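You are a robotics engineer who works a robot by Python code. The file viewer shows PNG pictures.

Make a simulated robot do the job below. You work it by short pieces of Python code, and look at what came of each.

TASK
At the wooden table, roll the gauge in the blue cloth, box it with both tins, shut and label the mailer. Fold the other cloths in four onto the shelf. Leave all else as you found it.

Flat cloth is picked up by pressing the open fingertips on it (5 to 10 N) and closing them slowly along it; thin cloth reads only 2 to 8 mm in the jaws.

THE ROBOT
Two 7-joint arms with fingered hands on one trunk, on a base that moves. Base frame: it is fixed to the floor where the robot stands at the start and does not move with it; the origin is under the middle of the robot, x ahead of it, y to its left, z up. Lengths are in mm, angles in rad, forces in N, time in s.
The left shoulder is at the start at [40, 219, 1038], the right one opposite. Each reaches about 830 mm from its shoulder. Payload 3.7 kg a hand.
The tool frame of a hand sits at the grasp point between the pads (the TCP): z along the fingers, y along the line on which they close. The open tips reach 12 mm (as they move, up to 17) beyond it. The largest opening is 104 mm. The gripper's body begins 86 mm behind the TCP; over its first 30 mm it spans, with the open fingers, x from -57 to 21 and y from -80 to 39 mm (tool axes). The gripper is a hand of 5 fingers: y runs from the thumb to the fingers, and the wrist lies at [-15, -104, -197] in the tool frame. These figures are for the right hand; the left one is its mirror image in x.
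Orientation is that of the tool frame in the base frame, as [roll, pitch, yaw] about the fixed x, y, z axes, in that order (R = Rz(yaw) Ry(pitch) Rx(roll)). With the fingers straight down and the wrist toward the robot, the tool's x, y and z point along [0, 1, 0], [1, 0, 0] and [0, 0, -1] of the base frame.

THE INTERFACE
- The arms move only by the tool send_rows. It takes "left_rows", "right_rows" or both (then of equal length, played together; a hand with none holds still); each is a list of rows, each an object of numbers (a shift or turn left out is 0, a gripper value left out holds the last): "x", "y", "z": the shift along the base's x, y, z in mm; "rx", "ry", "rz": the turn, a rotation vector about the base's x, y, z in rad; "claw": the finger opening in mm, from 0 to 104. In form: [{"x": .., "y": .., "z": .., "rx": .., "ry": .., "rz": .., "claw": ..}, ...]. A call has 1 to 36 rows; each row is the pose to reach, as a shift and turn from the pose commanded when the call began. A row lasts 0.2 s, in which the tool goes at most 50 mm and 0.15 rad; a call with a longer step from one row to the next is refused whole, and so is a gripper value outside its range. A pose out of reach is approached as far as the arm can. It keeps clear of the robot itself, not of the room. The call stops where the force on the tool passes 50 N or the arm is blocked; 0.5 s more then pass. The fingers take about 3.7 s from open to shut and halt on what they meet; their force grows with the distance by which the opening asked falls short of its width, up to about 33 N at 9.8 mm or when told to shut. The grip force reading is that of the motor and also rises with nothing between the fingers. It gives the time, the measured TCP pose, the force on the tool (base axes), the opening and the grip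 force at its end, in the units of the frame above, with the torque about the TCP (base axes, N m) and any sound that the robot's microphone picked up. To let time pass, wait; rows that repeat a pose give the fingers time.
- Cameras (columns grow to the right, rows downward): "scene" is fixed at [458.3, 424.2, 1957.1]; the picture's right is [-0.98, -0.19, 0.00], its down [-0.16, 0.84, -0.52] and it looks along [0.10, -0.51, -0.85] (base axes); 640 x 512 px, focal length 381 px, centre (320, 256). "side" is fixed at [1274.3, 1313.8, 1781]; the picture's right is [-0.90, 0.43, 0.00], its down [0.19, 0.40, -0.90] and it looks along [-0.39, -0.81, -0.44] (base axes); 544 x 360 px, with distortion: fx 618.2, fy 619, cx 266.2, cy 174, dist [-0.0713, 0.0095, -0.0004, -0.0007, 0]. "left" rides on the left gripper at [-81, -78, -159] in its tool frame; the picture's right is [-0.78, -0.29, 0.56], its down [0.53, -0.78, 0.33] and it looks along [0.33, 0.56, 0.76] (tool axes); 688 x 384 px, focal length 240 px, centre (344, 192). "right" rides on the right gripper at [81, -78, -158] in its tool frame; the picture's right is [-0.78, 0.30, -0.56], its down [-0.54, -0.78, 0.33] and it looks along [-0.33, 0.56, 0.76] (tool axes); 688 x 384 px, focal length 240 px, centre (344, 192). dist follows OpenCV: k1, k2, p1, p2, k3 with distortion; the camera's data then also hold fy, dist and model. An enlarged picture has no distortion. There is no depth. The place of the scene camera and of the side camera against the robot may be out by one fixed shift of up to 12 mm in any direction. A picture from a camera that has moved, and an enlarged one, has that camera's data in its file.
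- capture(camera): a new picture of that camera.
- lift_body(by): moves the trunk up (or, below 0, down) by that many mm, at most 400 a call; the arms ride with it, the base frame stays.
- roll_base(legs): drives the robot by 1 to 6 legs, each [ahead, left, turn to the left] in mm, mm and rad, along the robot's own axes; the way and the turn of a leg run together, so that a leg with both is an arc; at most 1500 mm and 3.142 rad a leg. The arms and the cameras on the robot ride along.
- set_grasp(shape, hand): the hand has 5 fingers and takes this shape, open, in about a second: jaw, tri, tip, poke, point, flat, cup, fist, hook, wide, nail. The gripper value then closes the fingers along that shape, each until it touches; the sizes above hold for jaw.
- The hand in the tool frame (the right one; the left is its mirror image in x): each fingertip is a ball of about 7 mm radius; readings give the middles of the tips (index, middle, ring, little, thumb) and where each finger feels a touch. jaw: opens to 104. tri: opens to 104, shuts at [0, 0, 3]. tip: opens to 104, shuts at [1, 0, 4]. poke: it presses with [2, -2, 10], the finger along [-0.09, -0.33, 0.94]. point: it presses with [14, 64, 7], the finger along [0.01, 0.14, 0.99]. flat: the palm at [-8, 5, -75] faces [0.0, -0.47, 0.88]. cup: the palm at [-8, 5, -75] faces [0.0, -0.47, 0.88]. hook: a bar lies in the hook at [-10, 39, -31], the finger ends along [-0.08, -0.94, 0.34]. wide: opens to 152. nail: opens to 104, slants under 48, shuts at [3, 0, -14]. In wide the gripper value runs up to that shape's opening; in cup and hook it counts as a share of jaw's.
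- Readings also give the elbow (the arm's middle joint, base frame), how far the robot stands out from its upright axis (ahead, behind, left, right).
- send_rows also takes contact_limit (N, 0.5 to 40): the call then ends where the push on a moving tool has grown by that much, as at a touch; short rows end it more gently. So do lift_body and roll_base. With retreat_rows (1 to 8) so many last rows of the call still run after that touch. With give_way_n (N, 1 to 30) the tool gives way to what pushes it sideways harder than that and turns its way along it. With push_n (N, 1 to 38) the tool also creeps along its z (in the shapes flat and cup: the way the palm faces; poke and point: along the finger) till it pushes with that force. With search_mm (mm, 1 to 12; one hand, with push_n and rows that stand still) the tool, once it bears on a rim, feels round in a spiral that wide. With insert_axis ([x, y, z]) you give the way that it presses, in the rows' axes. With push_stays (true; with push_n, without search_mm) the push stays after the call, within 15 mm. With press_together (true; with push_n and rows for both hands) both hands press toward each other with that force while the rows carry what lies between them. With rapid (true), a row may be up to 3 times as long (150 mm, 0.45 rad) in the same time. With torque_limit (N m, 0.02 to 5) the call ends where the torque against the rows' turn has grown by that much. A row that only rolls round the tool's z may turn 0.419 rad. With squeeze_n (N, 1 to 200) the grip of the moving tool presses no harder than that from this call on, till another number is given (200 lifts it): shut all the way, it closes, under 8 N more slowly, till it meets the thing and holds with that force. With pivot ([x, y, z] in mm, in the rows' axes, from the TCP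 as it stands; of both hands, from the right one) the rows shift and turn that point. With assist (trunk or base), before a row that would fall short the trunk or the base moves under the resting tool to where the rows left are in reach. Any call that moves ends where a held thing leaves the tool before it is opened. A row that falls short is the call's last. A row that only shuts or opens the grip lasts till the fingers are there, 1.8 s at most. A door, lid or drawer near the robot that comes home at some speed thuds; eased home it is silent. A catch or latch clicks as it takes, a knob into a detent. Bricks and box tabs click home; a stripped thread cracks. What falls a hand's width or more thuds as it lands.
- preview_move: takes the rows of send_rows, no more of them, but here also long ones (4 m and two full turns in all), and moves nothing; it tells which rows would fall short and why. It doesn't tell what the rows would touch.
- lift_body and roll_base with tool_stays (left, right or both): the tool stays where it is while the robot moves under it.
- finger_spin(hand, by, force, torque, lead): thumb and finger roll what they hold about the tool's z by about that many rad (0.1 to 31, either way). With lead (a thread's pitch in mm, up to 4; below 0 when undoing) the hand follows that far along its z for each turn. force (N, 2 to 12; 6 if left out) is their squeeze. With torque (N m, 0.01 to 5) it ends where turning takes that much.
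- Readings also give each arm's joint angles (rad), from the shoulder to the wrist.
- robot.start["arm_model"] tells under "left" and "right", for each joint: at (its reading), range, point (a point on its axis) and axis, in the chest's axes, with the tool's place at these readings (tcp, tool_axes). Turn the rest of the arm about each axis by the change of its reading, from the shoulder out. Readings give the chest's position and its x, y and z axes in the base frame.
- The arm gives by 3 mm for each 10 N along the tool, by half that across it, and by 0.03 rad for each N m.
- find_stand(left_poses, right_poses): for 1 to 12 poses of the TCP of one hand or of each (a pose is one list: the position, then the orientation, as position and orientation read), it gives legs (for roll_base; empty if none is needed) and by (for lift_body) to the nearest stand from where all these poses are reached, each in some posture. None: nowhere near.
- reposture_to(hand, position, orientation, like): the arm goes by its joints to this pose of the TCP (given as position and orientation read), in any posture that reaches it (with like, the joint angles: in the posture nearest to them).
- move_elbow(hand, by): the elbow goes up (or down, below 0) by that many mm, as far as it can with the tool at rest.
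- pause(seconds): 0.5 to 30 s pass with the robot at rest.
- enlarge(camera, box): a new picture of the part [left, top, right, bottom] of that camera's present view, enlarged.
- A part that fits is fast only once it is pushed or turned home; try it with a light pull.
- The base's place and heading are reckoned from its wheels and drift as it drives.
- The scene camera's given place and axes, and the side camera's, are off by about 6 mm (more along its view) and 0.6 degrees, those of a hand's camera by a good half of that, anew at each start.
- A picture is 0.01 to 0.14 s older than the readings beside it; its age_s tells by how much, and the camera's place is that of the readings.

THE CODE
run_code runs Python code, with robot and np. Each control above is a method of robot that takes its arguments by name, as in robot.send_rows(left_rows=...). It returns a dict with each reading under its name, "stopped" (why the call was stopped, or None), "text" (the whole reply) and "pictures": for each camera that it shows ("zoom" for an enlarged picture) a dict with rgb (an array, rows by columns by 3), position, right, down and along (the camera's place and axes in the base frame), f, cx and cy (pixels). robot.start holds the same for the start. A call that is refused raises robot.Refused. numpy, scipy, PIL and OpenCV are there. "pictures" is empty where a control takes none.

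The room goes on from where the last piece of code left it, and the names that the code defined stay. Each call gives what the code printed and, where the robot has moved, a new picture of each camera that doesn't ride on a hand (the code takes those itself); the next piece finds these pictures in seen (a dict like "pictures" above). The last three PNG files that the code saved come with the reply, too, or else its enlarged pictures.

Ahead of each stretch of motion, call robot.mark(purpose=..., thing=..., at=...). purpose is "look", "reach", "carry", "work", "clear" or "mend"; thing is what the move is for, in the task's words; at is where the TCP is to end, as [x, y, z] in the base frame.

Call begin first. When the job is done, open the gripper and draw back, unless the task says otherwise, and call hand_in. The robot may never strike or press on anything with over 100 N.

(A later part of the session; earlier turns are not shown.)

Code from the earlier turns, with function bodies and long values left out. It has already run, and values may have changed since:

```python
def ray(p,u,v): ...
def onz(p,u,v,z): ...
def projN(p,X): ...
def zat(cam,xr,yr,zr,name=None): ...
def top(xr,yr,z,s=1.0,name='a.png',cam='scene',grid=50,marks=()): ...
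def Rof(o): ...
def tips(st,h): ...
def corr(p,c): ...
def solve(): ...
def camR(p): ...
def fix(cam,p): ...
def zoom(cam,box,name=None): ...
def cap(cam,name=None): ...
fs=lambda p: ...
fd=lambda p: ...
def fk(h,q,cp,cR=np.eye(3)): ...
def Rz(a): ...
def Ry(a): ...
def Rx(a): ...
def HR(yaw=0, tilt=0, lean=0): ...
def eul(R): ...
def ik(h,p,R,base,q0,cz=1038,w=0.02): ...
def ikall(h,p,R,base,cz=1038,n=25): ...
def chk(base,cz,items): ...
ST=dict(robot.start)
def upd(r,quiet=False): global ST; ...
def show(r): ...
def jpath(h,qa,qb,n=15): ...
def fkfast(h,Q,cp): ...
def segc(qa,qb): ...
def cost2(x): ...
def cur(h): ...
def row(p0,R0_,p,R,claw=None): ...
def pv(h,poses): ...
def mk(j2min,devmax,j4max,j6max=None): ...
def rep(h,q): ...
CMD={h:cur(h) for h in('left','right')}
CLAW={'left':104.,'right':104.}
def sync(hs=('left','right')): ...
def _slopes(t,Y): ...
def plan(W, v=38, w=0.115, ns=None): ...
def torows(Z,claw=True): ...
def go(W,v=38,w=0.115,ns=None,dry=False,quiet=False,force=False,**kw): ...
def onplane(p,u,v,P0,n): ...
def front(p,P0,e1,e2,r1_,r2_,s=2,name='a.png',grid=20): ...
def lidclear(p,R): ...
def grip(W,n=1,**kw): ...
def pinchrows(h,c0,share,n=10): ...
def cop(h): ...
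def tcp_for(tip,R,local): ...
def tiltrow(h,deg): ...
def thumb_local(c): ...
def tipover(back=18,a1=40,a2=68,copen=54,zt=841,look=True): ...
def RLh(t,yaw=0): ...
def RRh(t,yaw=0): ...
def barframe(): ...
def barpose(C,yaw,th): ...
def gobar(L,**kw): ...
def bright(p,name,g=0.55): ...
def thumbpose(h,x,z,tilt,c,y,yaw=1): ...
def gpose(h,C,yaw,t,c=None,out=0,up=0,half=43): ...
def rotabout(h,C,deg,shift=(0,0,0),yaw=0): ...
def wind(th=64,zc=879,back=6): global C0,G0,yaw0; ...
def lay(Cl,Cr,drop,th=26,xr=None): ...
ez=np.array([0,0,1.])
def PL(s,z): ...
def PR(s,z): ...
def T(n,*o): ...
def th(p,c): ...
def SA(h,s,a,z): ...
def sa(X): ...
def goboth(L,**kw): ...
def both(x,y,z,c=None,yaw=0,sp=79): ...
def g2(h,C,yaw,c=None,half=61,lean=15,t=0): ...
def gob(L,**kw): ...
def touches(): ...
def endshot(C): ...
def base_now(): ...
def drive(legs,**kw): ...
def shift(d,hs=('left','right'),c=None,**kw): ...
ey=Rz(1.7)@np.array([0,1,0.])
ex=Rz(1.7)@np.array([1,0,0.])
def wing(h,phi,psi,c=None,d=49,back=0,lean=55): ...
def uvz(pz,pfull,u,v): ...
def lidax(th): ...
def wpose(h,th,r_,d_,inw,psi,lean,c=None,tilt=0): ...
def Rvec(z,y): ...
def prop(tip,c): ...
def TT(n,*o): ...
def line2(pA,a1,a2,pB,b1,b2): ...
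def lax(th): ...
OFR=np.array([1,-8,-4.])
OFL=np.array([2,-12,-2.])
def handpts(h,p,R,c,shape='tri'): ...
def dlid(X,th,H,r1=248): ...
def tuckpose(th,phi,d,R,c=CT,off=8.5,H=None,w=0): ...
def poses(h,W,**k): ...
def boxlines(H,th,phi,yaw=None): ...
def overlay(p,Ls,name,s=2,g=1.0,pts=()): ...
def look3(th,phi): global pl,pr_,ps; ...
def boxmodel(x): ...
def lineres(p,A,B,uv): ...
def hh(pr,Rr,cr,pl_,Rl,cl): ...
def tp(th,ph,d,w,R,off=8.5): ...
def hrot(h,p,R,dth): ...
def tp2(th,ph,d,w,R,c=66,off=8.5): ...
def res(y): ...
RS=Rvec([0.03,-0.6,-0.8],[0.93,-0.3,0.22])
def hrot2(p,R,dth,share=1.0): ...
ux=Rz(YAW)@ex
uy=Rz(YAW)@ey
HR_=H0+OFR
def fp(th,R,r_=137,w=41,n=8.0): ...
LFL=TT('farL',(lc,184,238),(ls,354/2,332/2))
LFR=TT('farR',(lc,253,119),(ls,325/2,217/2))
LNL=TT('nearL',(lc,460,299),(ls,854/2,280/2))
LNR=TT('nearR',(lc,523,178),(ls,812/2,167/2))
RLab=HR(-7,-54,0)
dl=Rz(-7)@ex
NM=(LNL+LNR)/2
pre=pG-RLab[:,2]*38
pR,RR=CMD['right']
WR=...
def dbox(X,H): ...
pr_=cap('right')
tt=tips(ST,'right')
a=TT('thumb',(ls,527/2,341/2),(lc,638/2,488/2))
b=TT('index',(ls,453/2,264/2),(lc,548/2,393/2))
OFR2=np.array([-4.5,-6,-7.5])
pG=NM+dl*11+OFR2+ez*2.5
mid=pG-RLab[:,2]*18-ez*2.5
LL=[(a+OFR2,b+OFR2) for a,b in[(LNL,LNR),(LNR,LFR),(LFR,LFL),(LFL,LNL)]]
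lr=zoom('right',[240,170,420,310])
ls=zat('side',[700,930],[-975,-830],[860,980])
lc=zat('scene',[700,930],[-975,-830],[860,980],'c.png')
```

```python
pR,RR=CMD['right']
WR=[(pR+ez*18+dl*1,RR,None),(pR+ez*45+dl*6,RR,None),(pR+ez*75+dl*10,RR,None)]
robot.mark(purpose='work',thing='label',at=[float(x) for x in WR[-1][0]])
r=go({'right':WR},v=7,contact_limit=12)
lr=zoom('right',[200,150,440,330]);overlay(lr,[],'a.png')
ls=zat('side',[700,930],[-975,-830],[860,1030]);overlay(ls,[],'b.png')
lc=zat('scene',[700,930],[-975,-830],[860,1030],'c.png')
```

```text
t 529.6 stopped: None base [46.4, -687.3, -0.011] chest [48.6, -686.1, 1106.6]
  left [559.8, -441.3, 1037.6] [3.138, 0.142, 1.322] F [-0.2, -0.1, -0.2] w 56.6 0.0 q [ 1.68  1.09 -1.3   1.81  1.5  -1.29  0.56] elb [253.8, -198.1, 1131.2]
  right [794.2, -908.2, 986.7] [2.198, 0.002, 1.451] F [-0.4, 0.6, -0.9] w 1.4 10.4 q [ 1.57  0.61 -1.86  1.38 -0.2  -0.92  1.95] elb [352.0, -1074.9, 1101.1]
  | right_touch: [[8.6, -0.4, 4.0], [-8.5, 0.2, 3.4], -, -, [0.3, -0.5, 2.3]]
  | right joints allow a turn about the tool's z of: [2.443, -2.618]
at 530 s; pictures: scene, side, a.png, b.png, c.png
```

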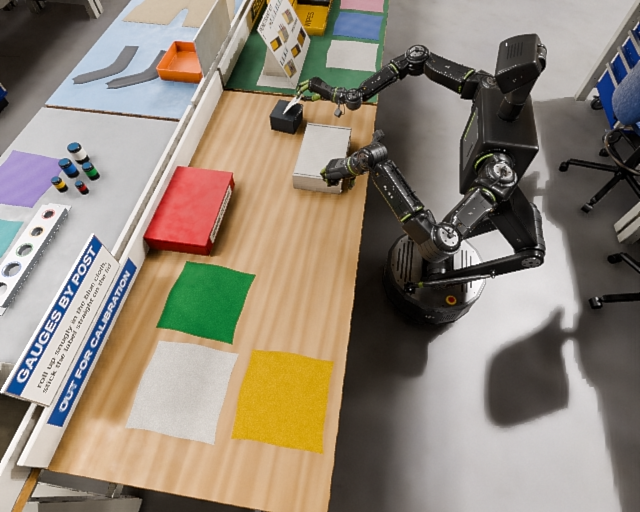

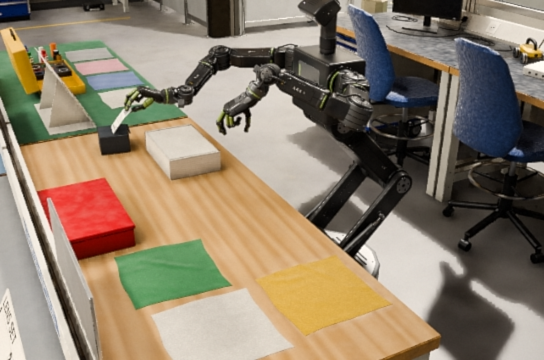

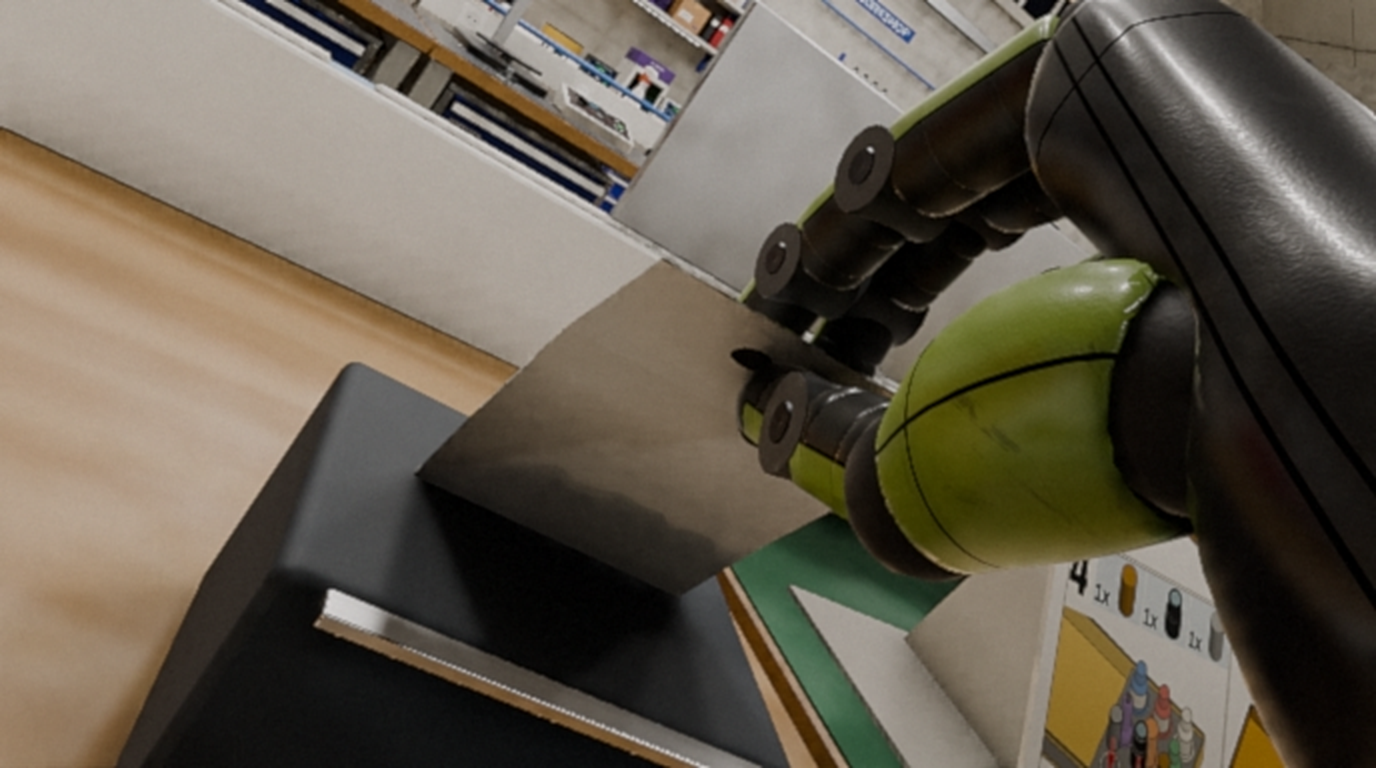

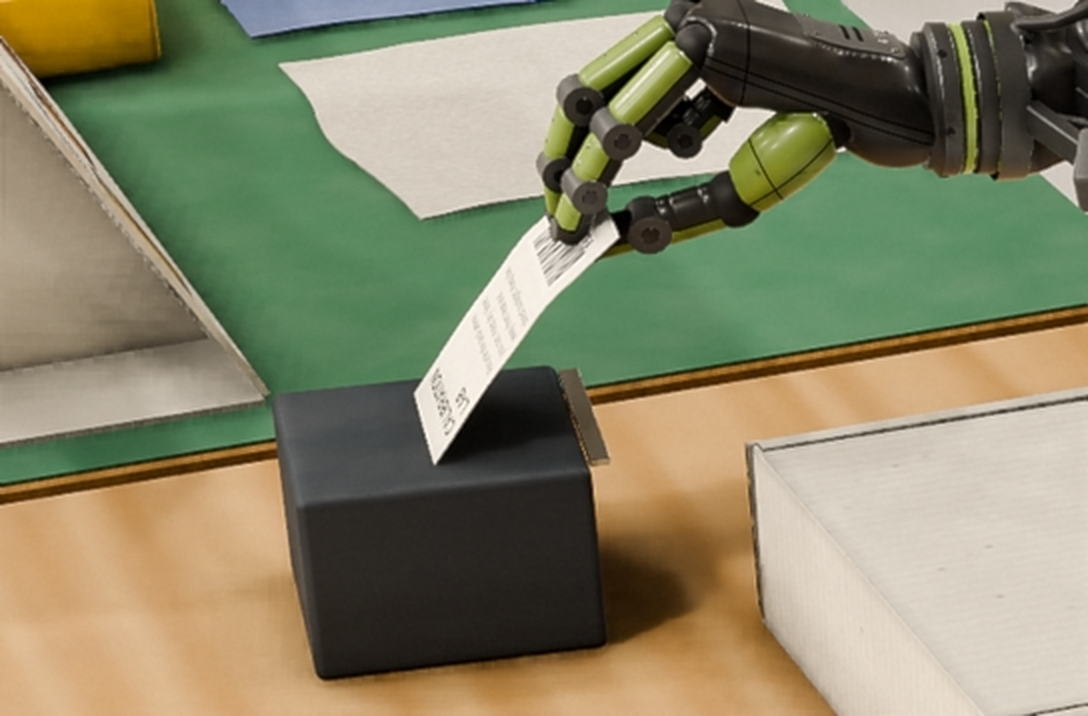

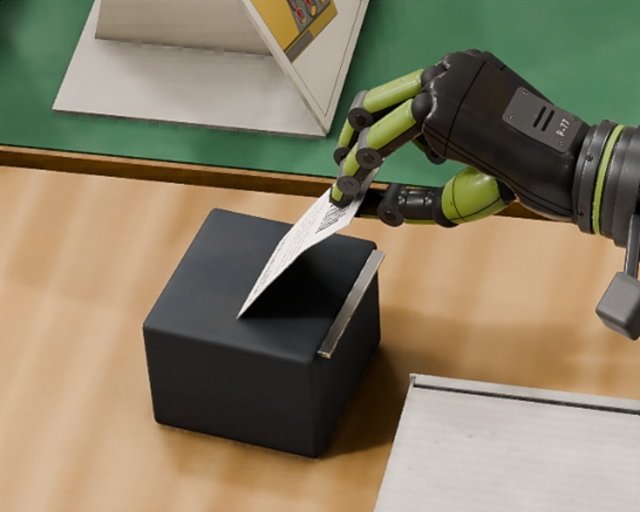

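```python
a=TT('farL',(lc,237,318),(ls,436/2,463/2))
b=TT('nearL',(lc,357,215),(ls,621/2,236/2))
# far right: side ray, at 76 mm from far left
o,d=ray(ls,414/2,388/2);ts=np.linspace(1800,2800,10001);X=o+ts[:,None]*d;k=np.abs(np.linalg.norm(X-a,axis=1)-76);idx=np.argsort(k)[:6];print(X[idx].round(1))
print('hand cam far L,R', onz(lr,416/2,473/2,a[2]-7.5)-OFR2,onz(lr,680/2,596/2,a[2]-7.5)-OFR2)
p,R=cur('right')
print('in tool',R.T@(a+OFR2-p),R.T@(b+OFR2-p))
# near edge from hand cam: plane containing ray pair
print(tips(ST,'right')-OFR2)
pc=top([540,780],[-870,-520],917,2.5,'a.png',grid=20)
```

```text
farL [ 869. -875.  917.] [0.1, 0.1]
nearL [ 791. -875.  997.] [1.2, 1.2]
[[ 859.7 -950.   919.6]
 [ 883.5 -820.8  968.9]
 [ 883.5 -820.9  968.9]
 [ 859.7 -949.9  919.7]
 [ 859.7 -950.1  919.6]
 [ 883.5 -820.7  968.9]]
hand cam far L,R [ 861.85 -871.2   917.2 ] [ 856.66 -945.95  917.2 ]
in tool [ 35.99 -23.51  98.65] [ 26.34  -3.82 -10.9 ]
[[ 805.25 -893.82  995.63]
 [ 803.01 -911.58  996.73]
 [ 740.3  -919.98 1027.94]
 [ 733.97 -931.4  1031.41]
 [ 796.86 -901.49  987.81]]
at 530 s; pictures: a.png
```

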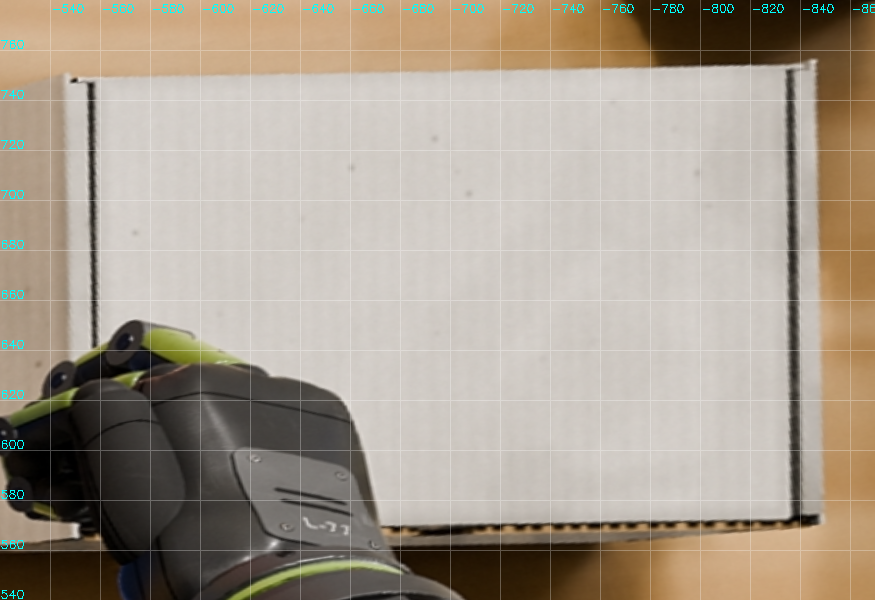

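```python
YAW=1.0;ux=Rz(YAW)@ex;uy=Rz(YAW)@ey;H0=np.array([751.5,-695.5,917.]);LC=np.array([661.3,-697,917.])
FE=LC+ux*57
RP1=HR(1,-54,0)
pH=FE-ux*65+uy*2+np.array([-3,-7,0.]);pH[2]=1000
pR,RR=CMD['right']
WR=[(pR+np.array([-6,4,22.]),RR,None),(np.array([725,-805,1016.]),HR(-3,-54,0),None),(pH,RP1,None)]
robot.mark(purpose='carry',thing='label',at=[float(x) for x in pH])
r=go({'right':WR},v=[14,28,22])
lr=zoom('right',[200,150,440,330]);overlay(lr,[],'a.png')
ls=zat('side',[560,760],[-800,-600],[900,1030]);overlay(ls,[],'b.png')
lc=zat('scene',[560,760],[-800,-600],[900,1030],'c.png')
```

```text
t 532.8 stopped: None base [46.4, -687.3, -0.011] chest [48.2, -685.4, 1103.9]
  left [559.9, -440.9, 1037.7] [3.138, 0.142, 1.322] F [-0.3, -0.2, -0.4] w 56.6 0.1 q [ 1.69  1.09 -1.3   1.81  1.5  -1.29  0.56] elb [255.0, -199.1, 1129.0]
  right [650.9, -701.9, 999.7] [2.199, 0.002, 1.589] F [0.3, 0.4, -0.6] w 1.4 10.1 q [ 1.61  0.35 -1.85  1.86 -0.09 -1.48  1.84] elb [386.0, -1002.0, 1109.8]
  | right_touch: [[8.4, -0.2, 2.9], [-8.8, -0.1, 2.0], -, -, [-0.2, -0.9, 1.9]]
  | right joints allow a turn about the tool's z of: [1.745, -3.84]
at 533 s; pictures: scene, side, a.png, b.png, c.png
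```

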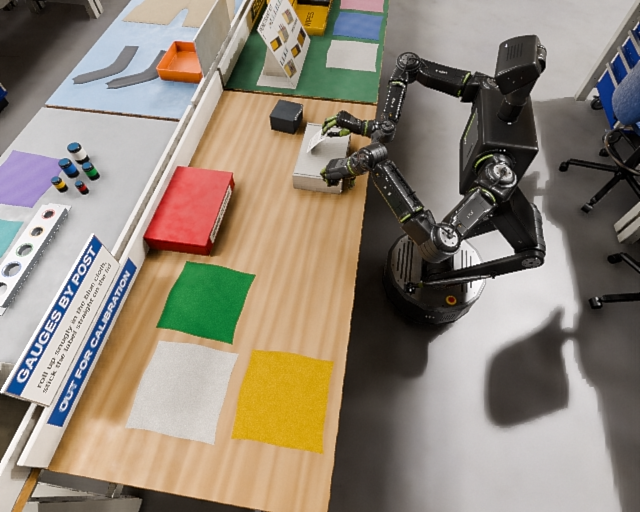

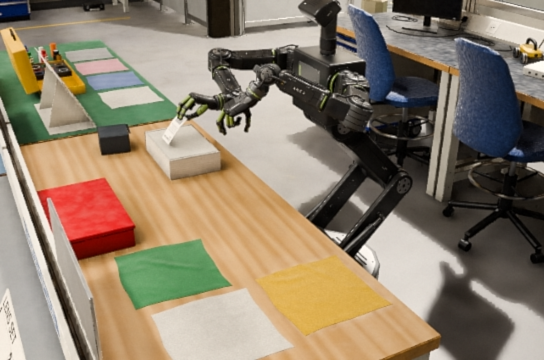

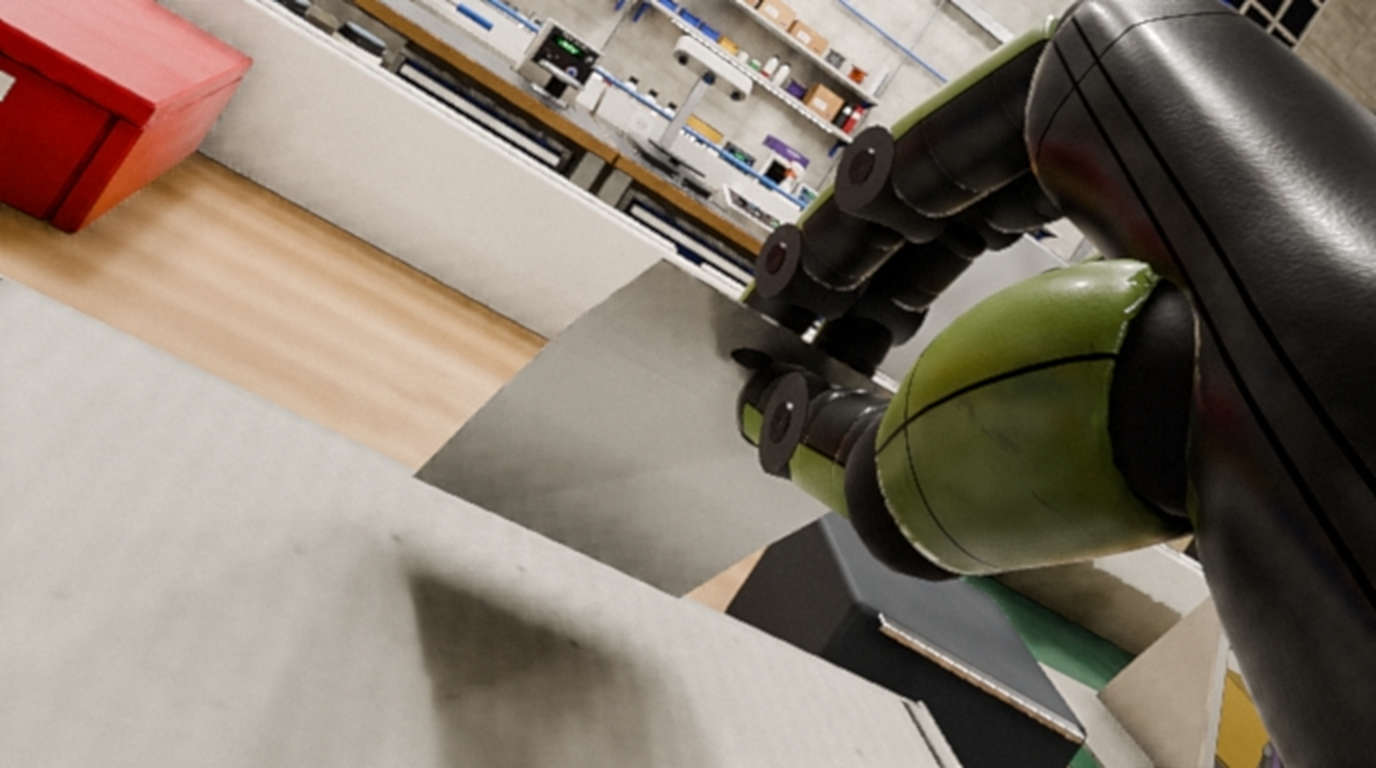

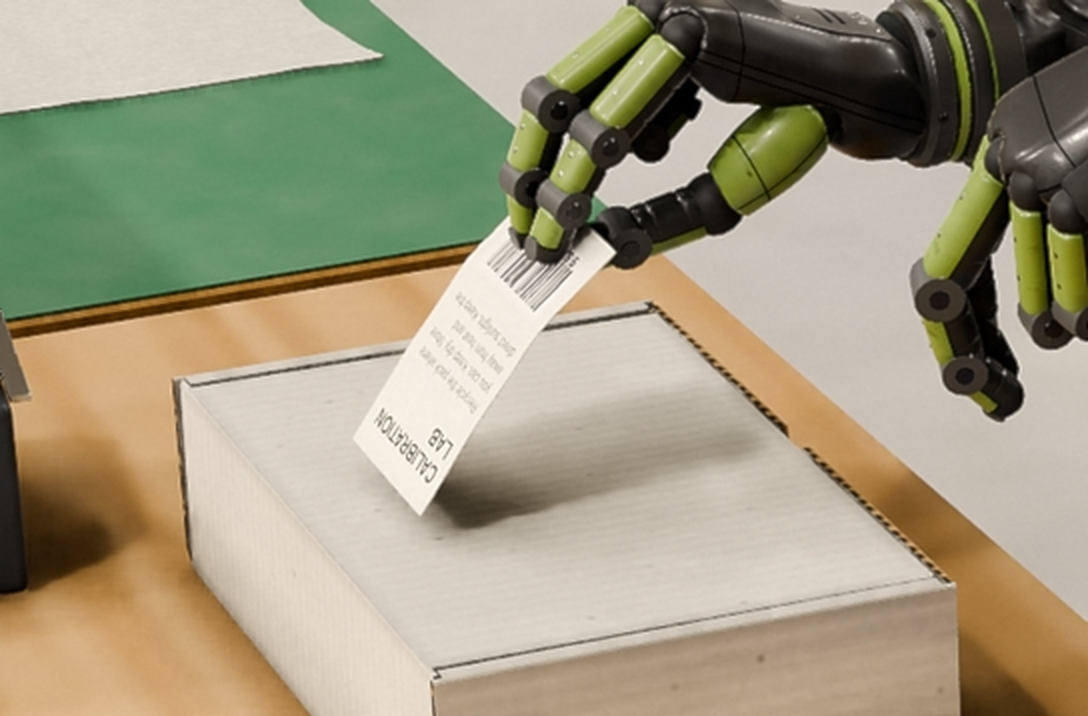

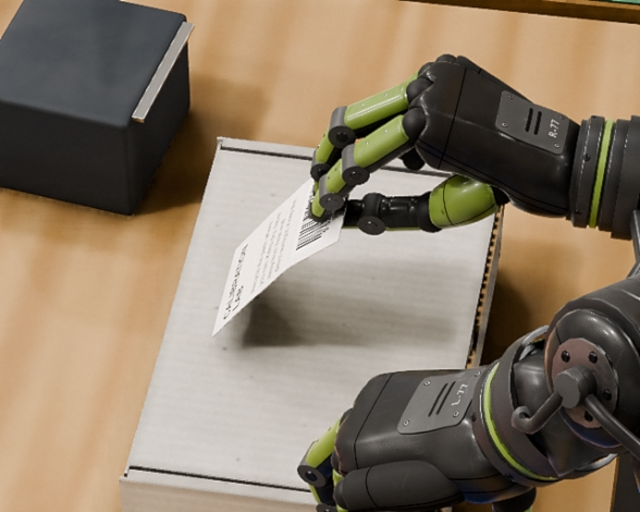

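```python
a=TT('farL',(lc,212,337),(ls,421/2,517/2))
b=TT('farR',(lc,234,251),(ls,352/2,440/2))
c=TT('nearL',(lc,338,241),(ls,616/2,254/2))
print('yaw',np.degrees(np.arctan2(-(a-b)[0],(a-b)[1])),(a+b)/2,FE)
i_=TT('index',(lc,322,209),(ls,545/2,244/2));print(tips(ST,'right')[0]-i_)
```

```text
farL [ 720. -658.  927.] [0.1, 0.1]
farR [ 722. -731.  929.] [0.2, 0.2]
nearL [ 645. -657. 1012.] [0.2, 0.2]
yaw 1.573140024962335 [ 720.93 -694.51  928.15] [ 718.24 -694.31  917.  ]
index [ 660. -688. 1007.] [0.4, 0.4]
[-4.15 -5.04 -6.36]
at 533 s; pictures: none, as the robot has not moved
```

```python
RP2=HR(0.6,-54,0)
def lp(x,z): return (np.array([x,-703.3+(x-648)*0.017,z]),RP2,None)
WR=[lp(648,989),lp(633,971),lp(623,953),lp(619,939)]
tipP=np.array([699,-696,917+8.])+OFL
tl=thumb_local(56)
WL=[(np.array([590,-465,1038.]),HR(-15,-2,12),None),(np.array([655,-530,1030.]),HR(-16,-6,22),None),(np.array([715,-630,1000.]),HR(-18,-10,32),None),(tcp_for(tipP+ez*16,RS,tl),RS,None)]
for (p,R,c),(p2,R2,c2) in zip(poses('right',WR,ns=[2,3,3,4]),poses('left',WL,ns=[2,3,3,4])):
    print(p.round(),p2.round(),hh(p,R,0,p2,R2,56))
print(hh(*WR[-1][:2],0,tcp_for(tipP,RS,tl),RS,56))
robot.mark(purpose='carry',thing='label',at=[float(x) for x in WR[-1][0]])
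r=go({'right':WR,'left':WL},ns=[2,3,3,4])
lr=zoom('right',[200,150,440,330]);overlay(lr,[],'a.png')
ll=zoom('left',[280,180,560,384]);overlay(ll,[],'b.png')
pc=top([540,780],[-870,-520],917,2.5,'c.png',grid=20)
```

```text
[ 649. -703.  995.] [ 573. -450. 1039.] (162, 16, 10)
[ 648. -703.  989.] [ 590. -465. 1038.] (156, 16, 10)
[ 644. -703.  983.] [ 611. -484. 1036.] (153, 16, 10)
[ 638. -703.  977.] [ 634. -506. 1033.] (156, 16, 10)
[ 633. -704.  971.] [ 655. -530. 1030.] (147, 2, 0)
[ 629. -704.  965.] [ 673. -554. 1025.] (135, 2, 0)
[ 625. -704.  958.] [ 690. -580. 1018.] (115, 2, 10)
[ 623. -704.  953.] [ 705. -606. 1009.] (98, 2, 10)
[ 622. -704.  949.] [ 715. -630. 1000.] (83, 2, 10)
[ 620. -704.  944.] [ 722. -655.  988.] (70, 0, 10)
[ 620. -704.  941.] [ 727. -680.  973.] (59, 0, 10)
[ 619. -704.  939.] [ 731. -702.  959.] (57, 0, 10)
(55, 0, 11)
t 536.5 stopped: None base [46.4, -687.3, -0.011] chest [49.1, -686.6, 1106.0]
  left [734.3, -717.1, 948.2] [2.842, 0.578, 1.107] F [-0.2, -0.4, -0.4] w 56.6 0.1 q [ 1.37  0.31 -1.26  1.01  1.53 -0.63  0.38] elb [392.0, -393.0, 1050.9]
  right [619.9, -704.0, 939.2] [2.201, 0.0, 1.583] F [0.3, 0.6, -0.6] w 1.7 10.2 q [ 1.48  0.34 -1.93  1.9  -0.22 -1.6   1.91] elb [386.0, -997.0, 1073.2]
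  | right_touch: [[7.7, -1.3, 2.2], [-8.7, -0.2, 2.9], -, -, [0.3, -1.1, 1.7]]
  | left joints allow a turn about the tool's z of: [0.698, -1.396]
  | right joints allow a turn about the tool's z of: [1.571, -1.92]
at 537 s; pictures: scene, side, a.png, b.png, c.png
```

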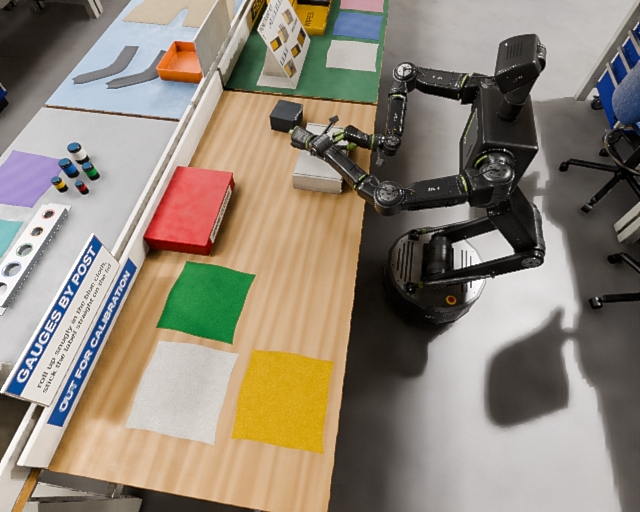

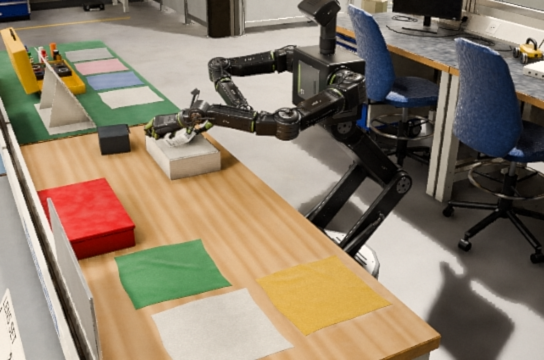

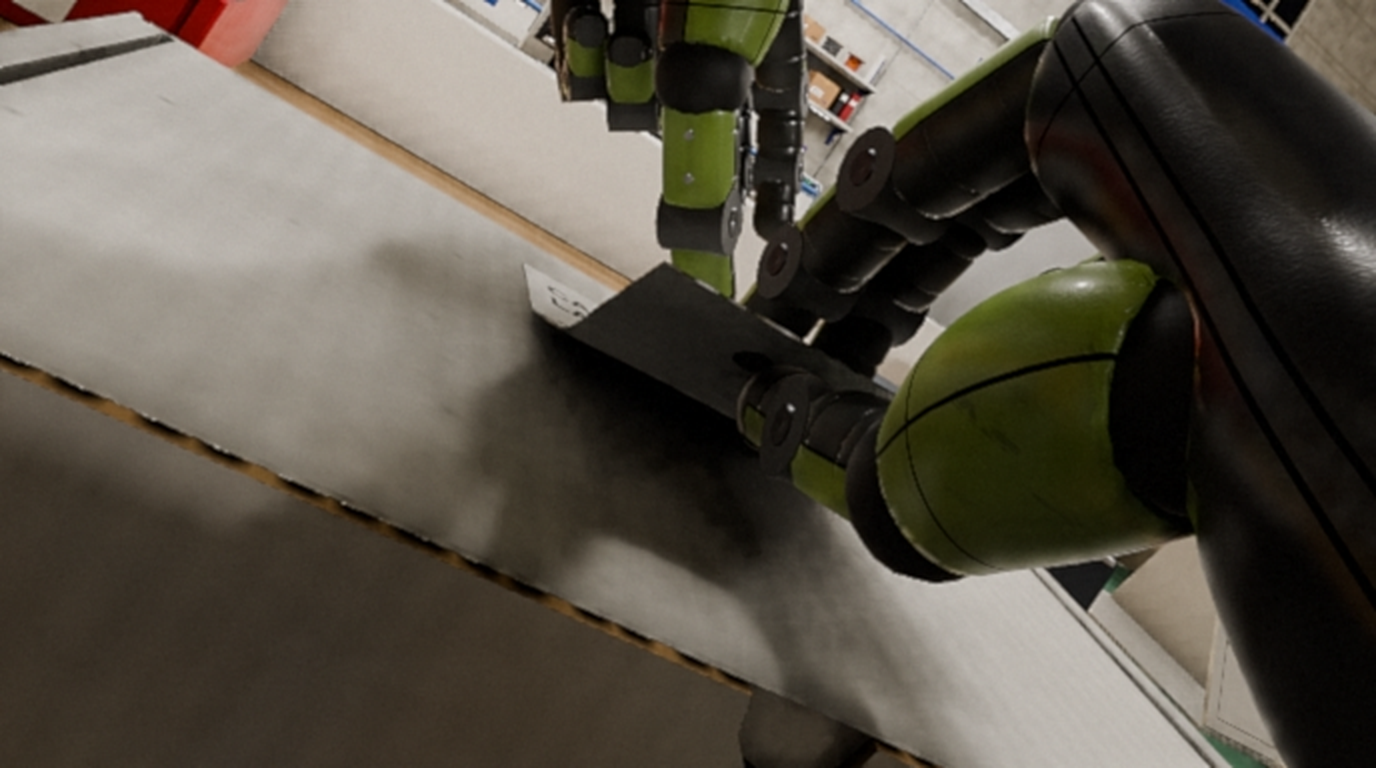

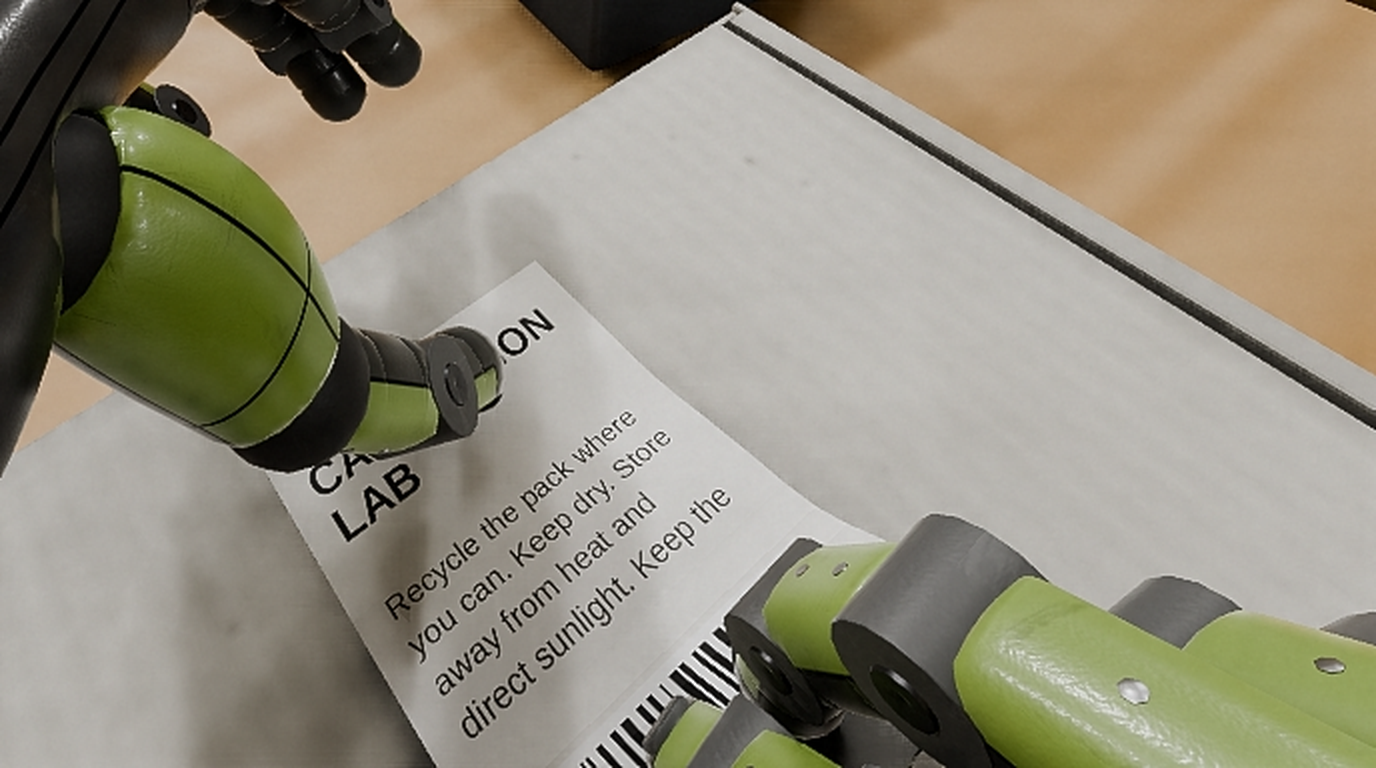

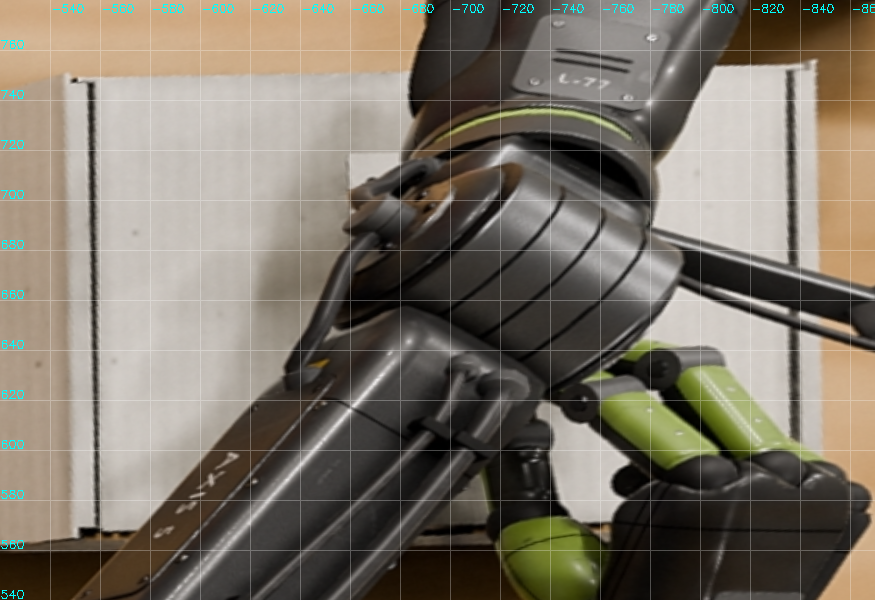

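```python
def g2(p,u,v,z): return onz(p,u/2,v/2,z)
for z in(913,916):
    A=g2(ll,535,261,z);B=g2(ll,425,337,z);C=g2(ll,722,24,z);D=g2(ll,10,456,z);E=g2(ll,1376,416,z);F=g2(ll,620,345,z);G=g2(ll,270,475,z);Hh=g2(ll,345,600,z)
    ang=lambda v:np.degrees(np.arctan2(v[1],v[0]))
    print('far edge',ang(B-A)-90,'back edge',ang(D-C)-90,'side',ang(C-E),'label right side',ang(A-F),'left side',ang(G-Hh),A.round(),C.round())
print(tips(ST,'left')[4])
```

```text
far edge 1.4099386414640236 back edge 0.6946180524604557 side 1.399844231636358 label right side 1.1883829909758539 left side 1.980834643969323 [ 724. -747.  913.] [ 757. -848.  913.]
far edge 1.409938641464052 back edge 0.6946180524604557 side 1.3998442316363555 label right side 1.1883829909758379 left side 1.980834643969341 [ 722. -746.  916.] [ 754. -845.  916.]
[ 701.37 -708.28  937.35]
at 537 s; pictures: none, as the robot has not moved
```

```python
pL,RL=CMD['left']
robot.mark(purpose='work',thing='label',at=[float(x) for x in pL-ez*18])
r=go({'left':[(pL-ez*26,RL,None)]},v=5,contact_limit=7)
print(tips(ST,'left')[4])
ll=zoom('left',[280,180,560,384]);overlay(ll,[],'a.png')
ps=zat('side',[540,780],[-860,-530],[840,940]);overlay(ps,[],'b.png')
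```

```text
t 538.1 stopped: stopped in row 6 (left hand): the force on the tool changed by as much as was asked; the commanded pose now lies on the row's line, as far along as the tool got base [46.4, -687.3, -0.011] chest [48.7, -686.6, 1106.0]
  left [734.3, -717.5, 935.8] [2.844, 0.578, 1.108] F [-0.1, -0.2, 2.5] w 55.7 0.0 q [ 1.35  0.3  -1.25  1.    1.53 -0.62  0.36] elb [392.0, -395.1, 1042.9]
  right [619.7, -703.8, 939.1] [2.201, 0.0, 1.581] F [0.4, 0.5, -1.0] w 1.4 9.9 q [ 1.48  0.34 -1.93  1.9  -0.22 -1.6   1.91] elb [386.0, -997.0, 1073.2]
  | left_touch: [-, -, -, -, [4.9, -38.8, 10.7]]
  | right_touch: [[8.0, 0.0, 2.9], [-9.2, -0.2, 3.5], -, -, [-0.1, -0.4, 1.5]]
  | left joints allow a turn about the tool's z of: [0.698, -1.396]
  | stopped in row 6 (left hand): the force on the tool changed by as much as was asked; the commanded pose now lies on the row's line, as far along as the tool got
[ 701.35 -708.67  925.  ]
at 538 s; pictures: scene, side, a.png, b.png
```

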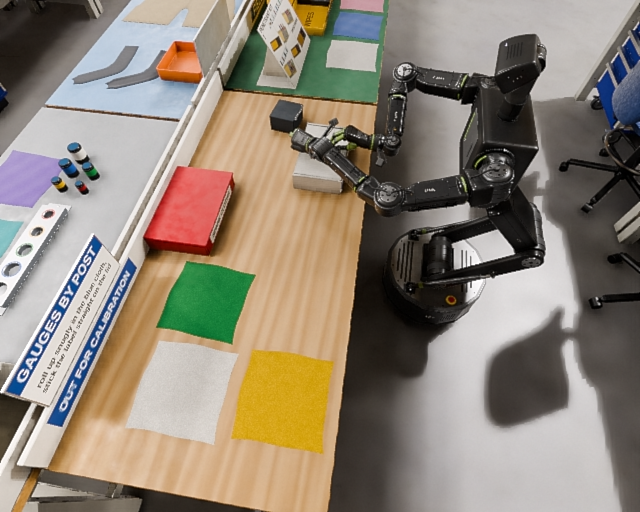

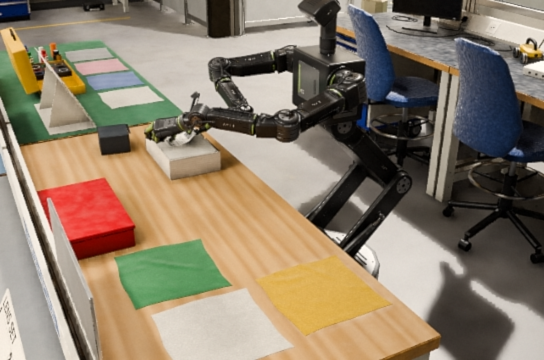

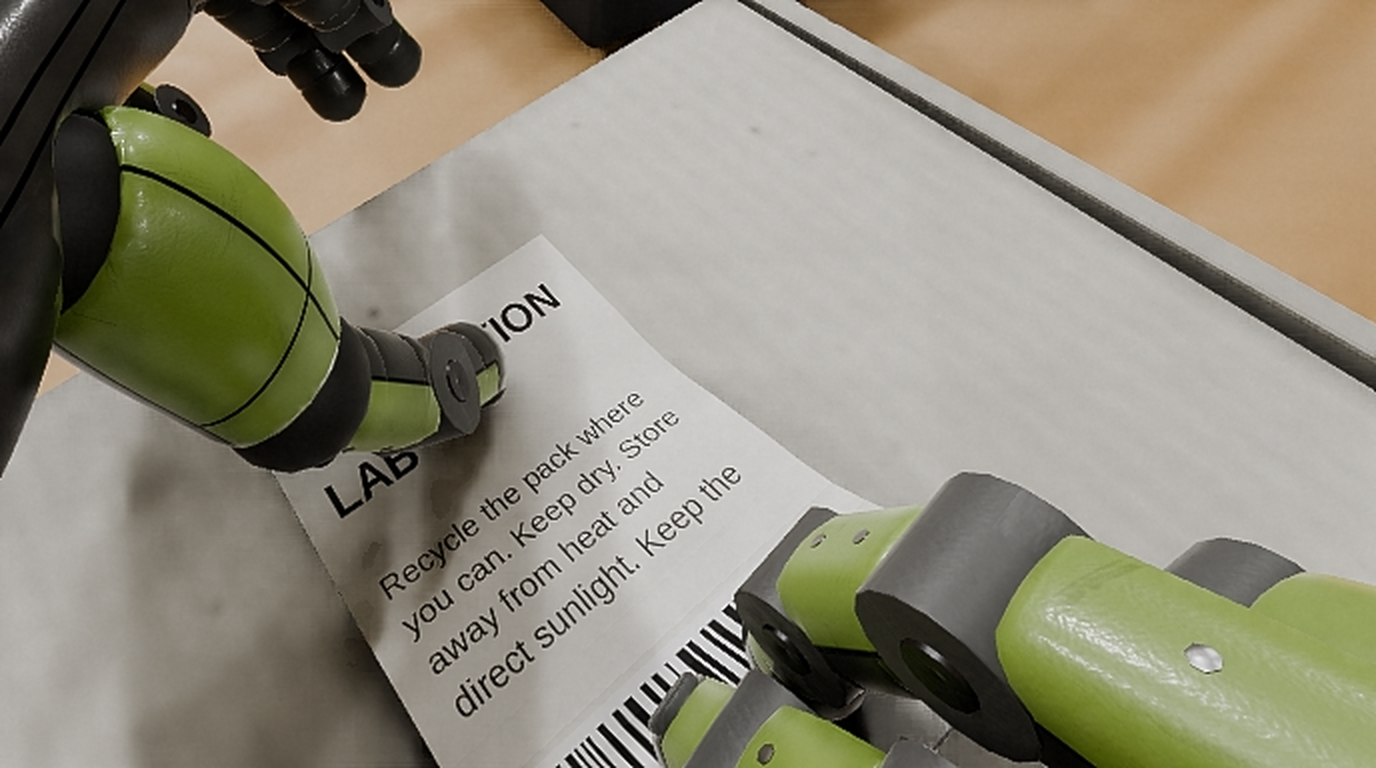

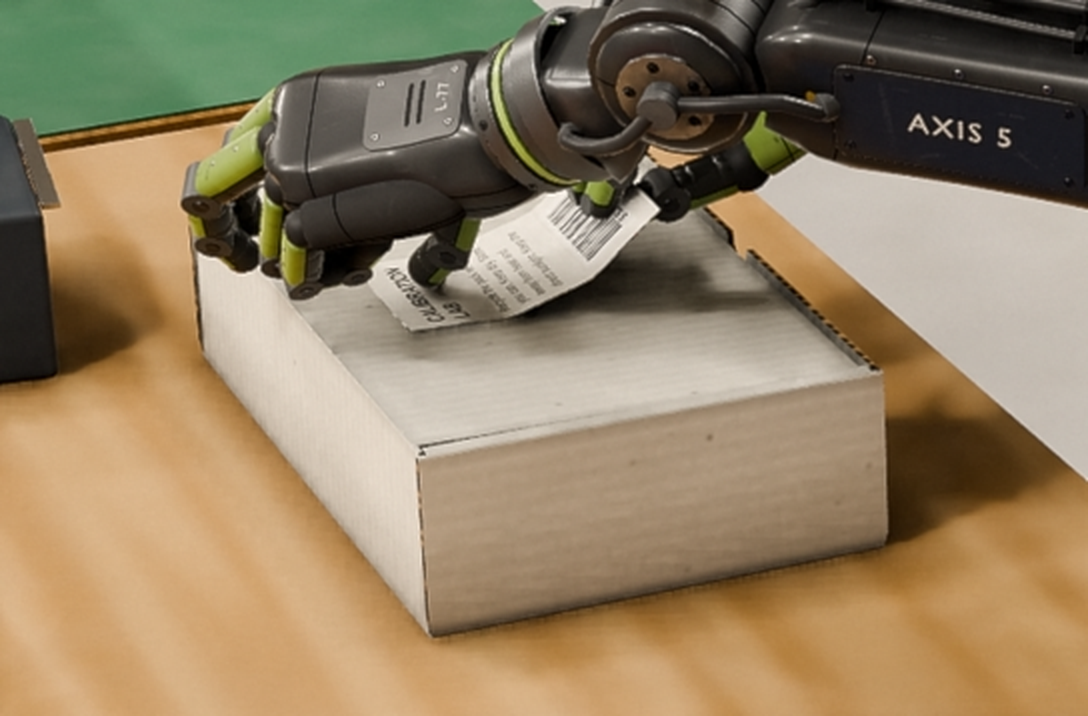

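```python
pR,RR=CMD['right']
WR=[(pR,RR,20),(pR+np.array([-22,0,5.]),RR,24),(np.array([560,-735,975.]),HR(3,-45,0),32),(np.array([520,-810,1020.]),HR(8,-24,0),44)]
robot.mark(purpose='clear',thing='label',at=[float(x) for x in WR[-1][0]])
r=go({'right':WR},v=[10,10,25,35])
ll=zoom('left',[280,200,560,384]);overlay(ll,[],'a.png')
ps=zat('side',[540,780],[-860,-530],[840,940]);overlay(ps,[],'b.png')
pr_=cap('right');overlay(pr_,[],'c.png')
```

```text
t 542.0 stopped: None base [46.4, -687.3, -0.011] chest [48.2, -687.2, 1105.7]
  left [734.2, -717.4, 936.2] [2.844, 0.578, 1.108] F [0.1, 0.3, 3.5] w 56.6 0.1 q [ 1.35  0.3  -1.25  1.    1.53 -0.62  0.36] elb [392.0, -395.1, 1042.9]
  right [521.8, -809.4, 1019.7] [2.724, -0.002, 1.708] F [0.1, 0.6, -0.2] w 43.4 0.0 q [ 1.84  0.86 -1.66  2.34  0.73 -1.34  1.48] elb [295.1, -1136.0, 1164.9]
  | left_touch: [-, -, -, -, [6.4, -38.5, 10.8]]
  | right joints allow a turn about the tool's z of: [1.571, -4.189]
at 542 s; pictures: scene, side, a.png, b.png, c.png
```

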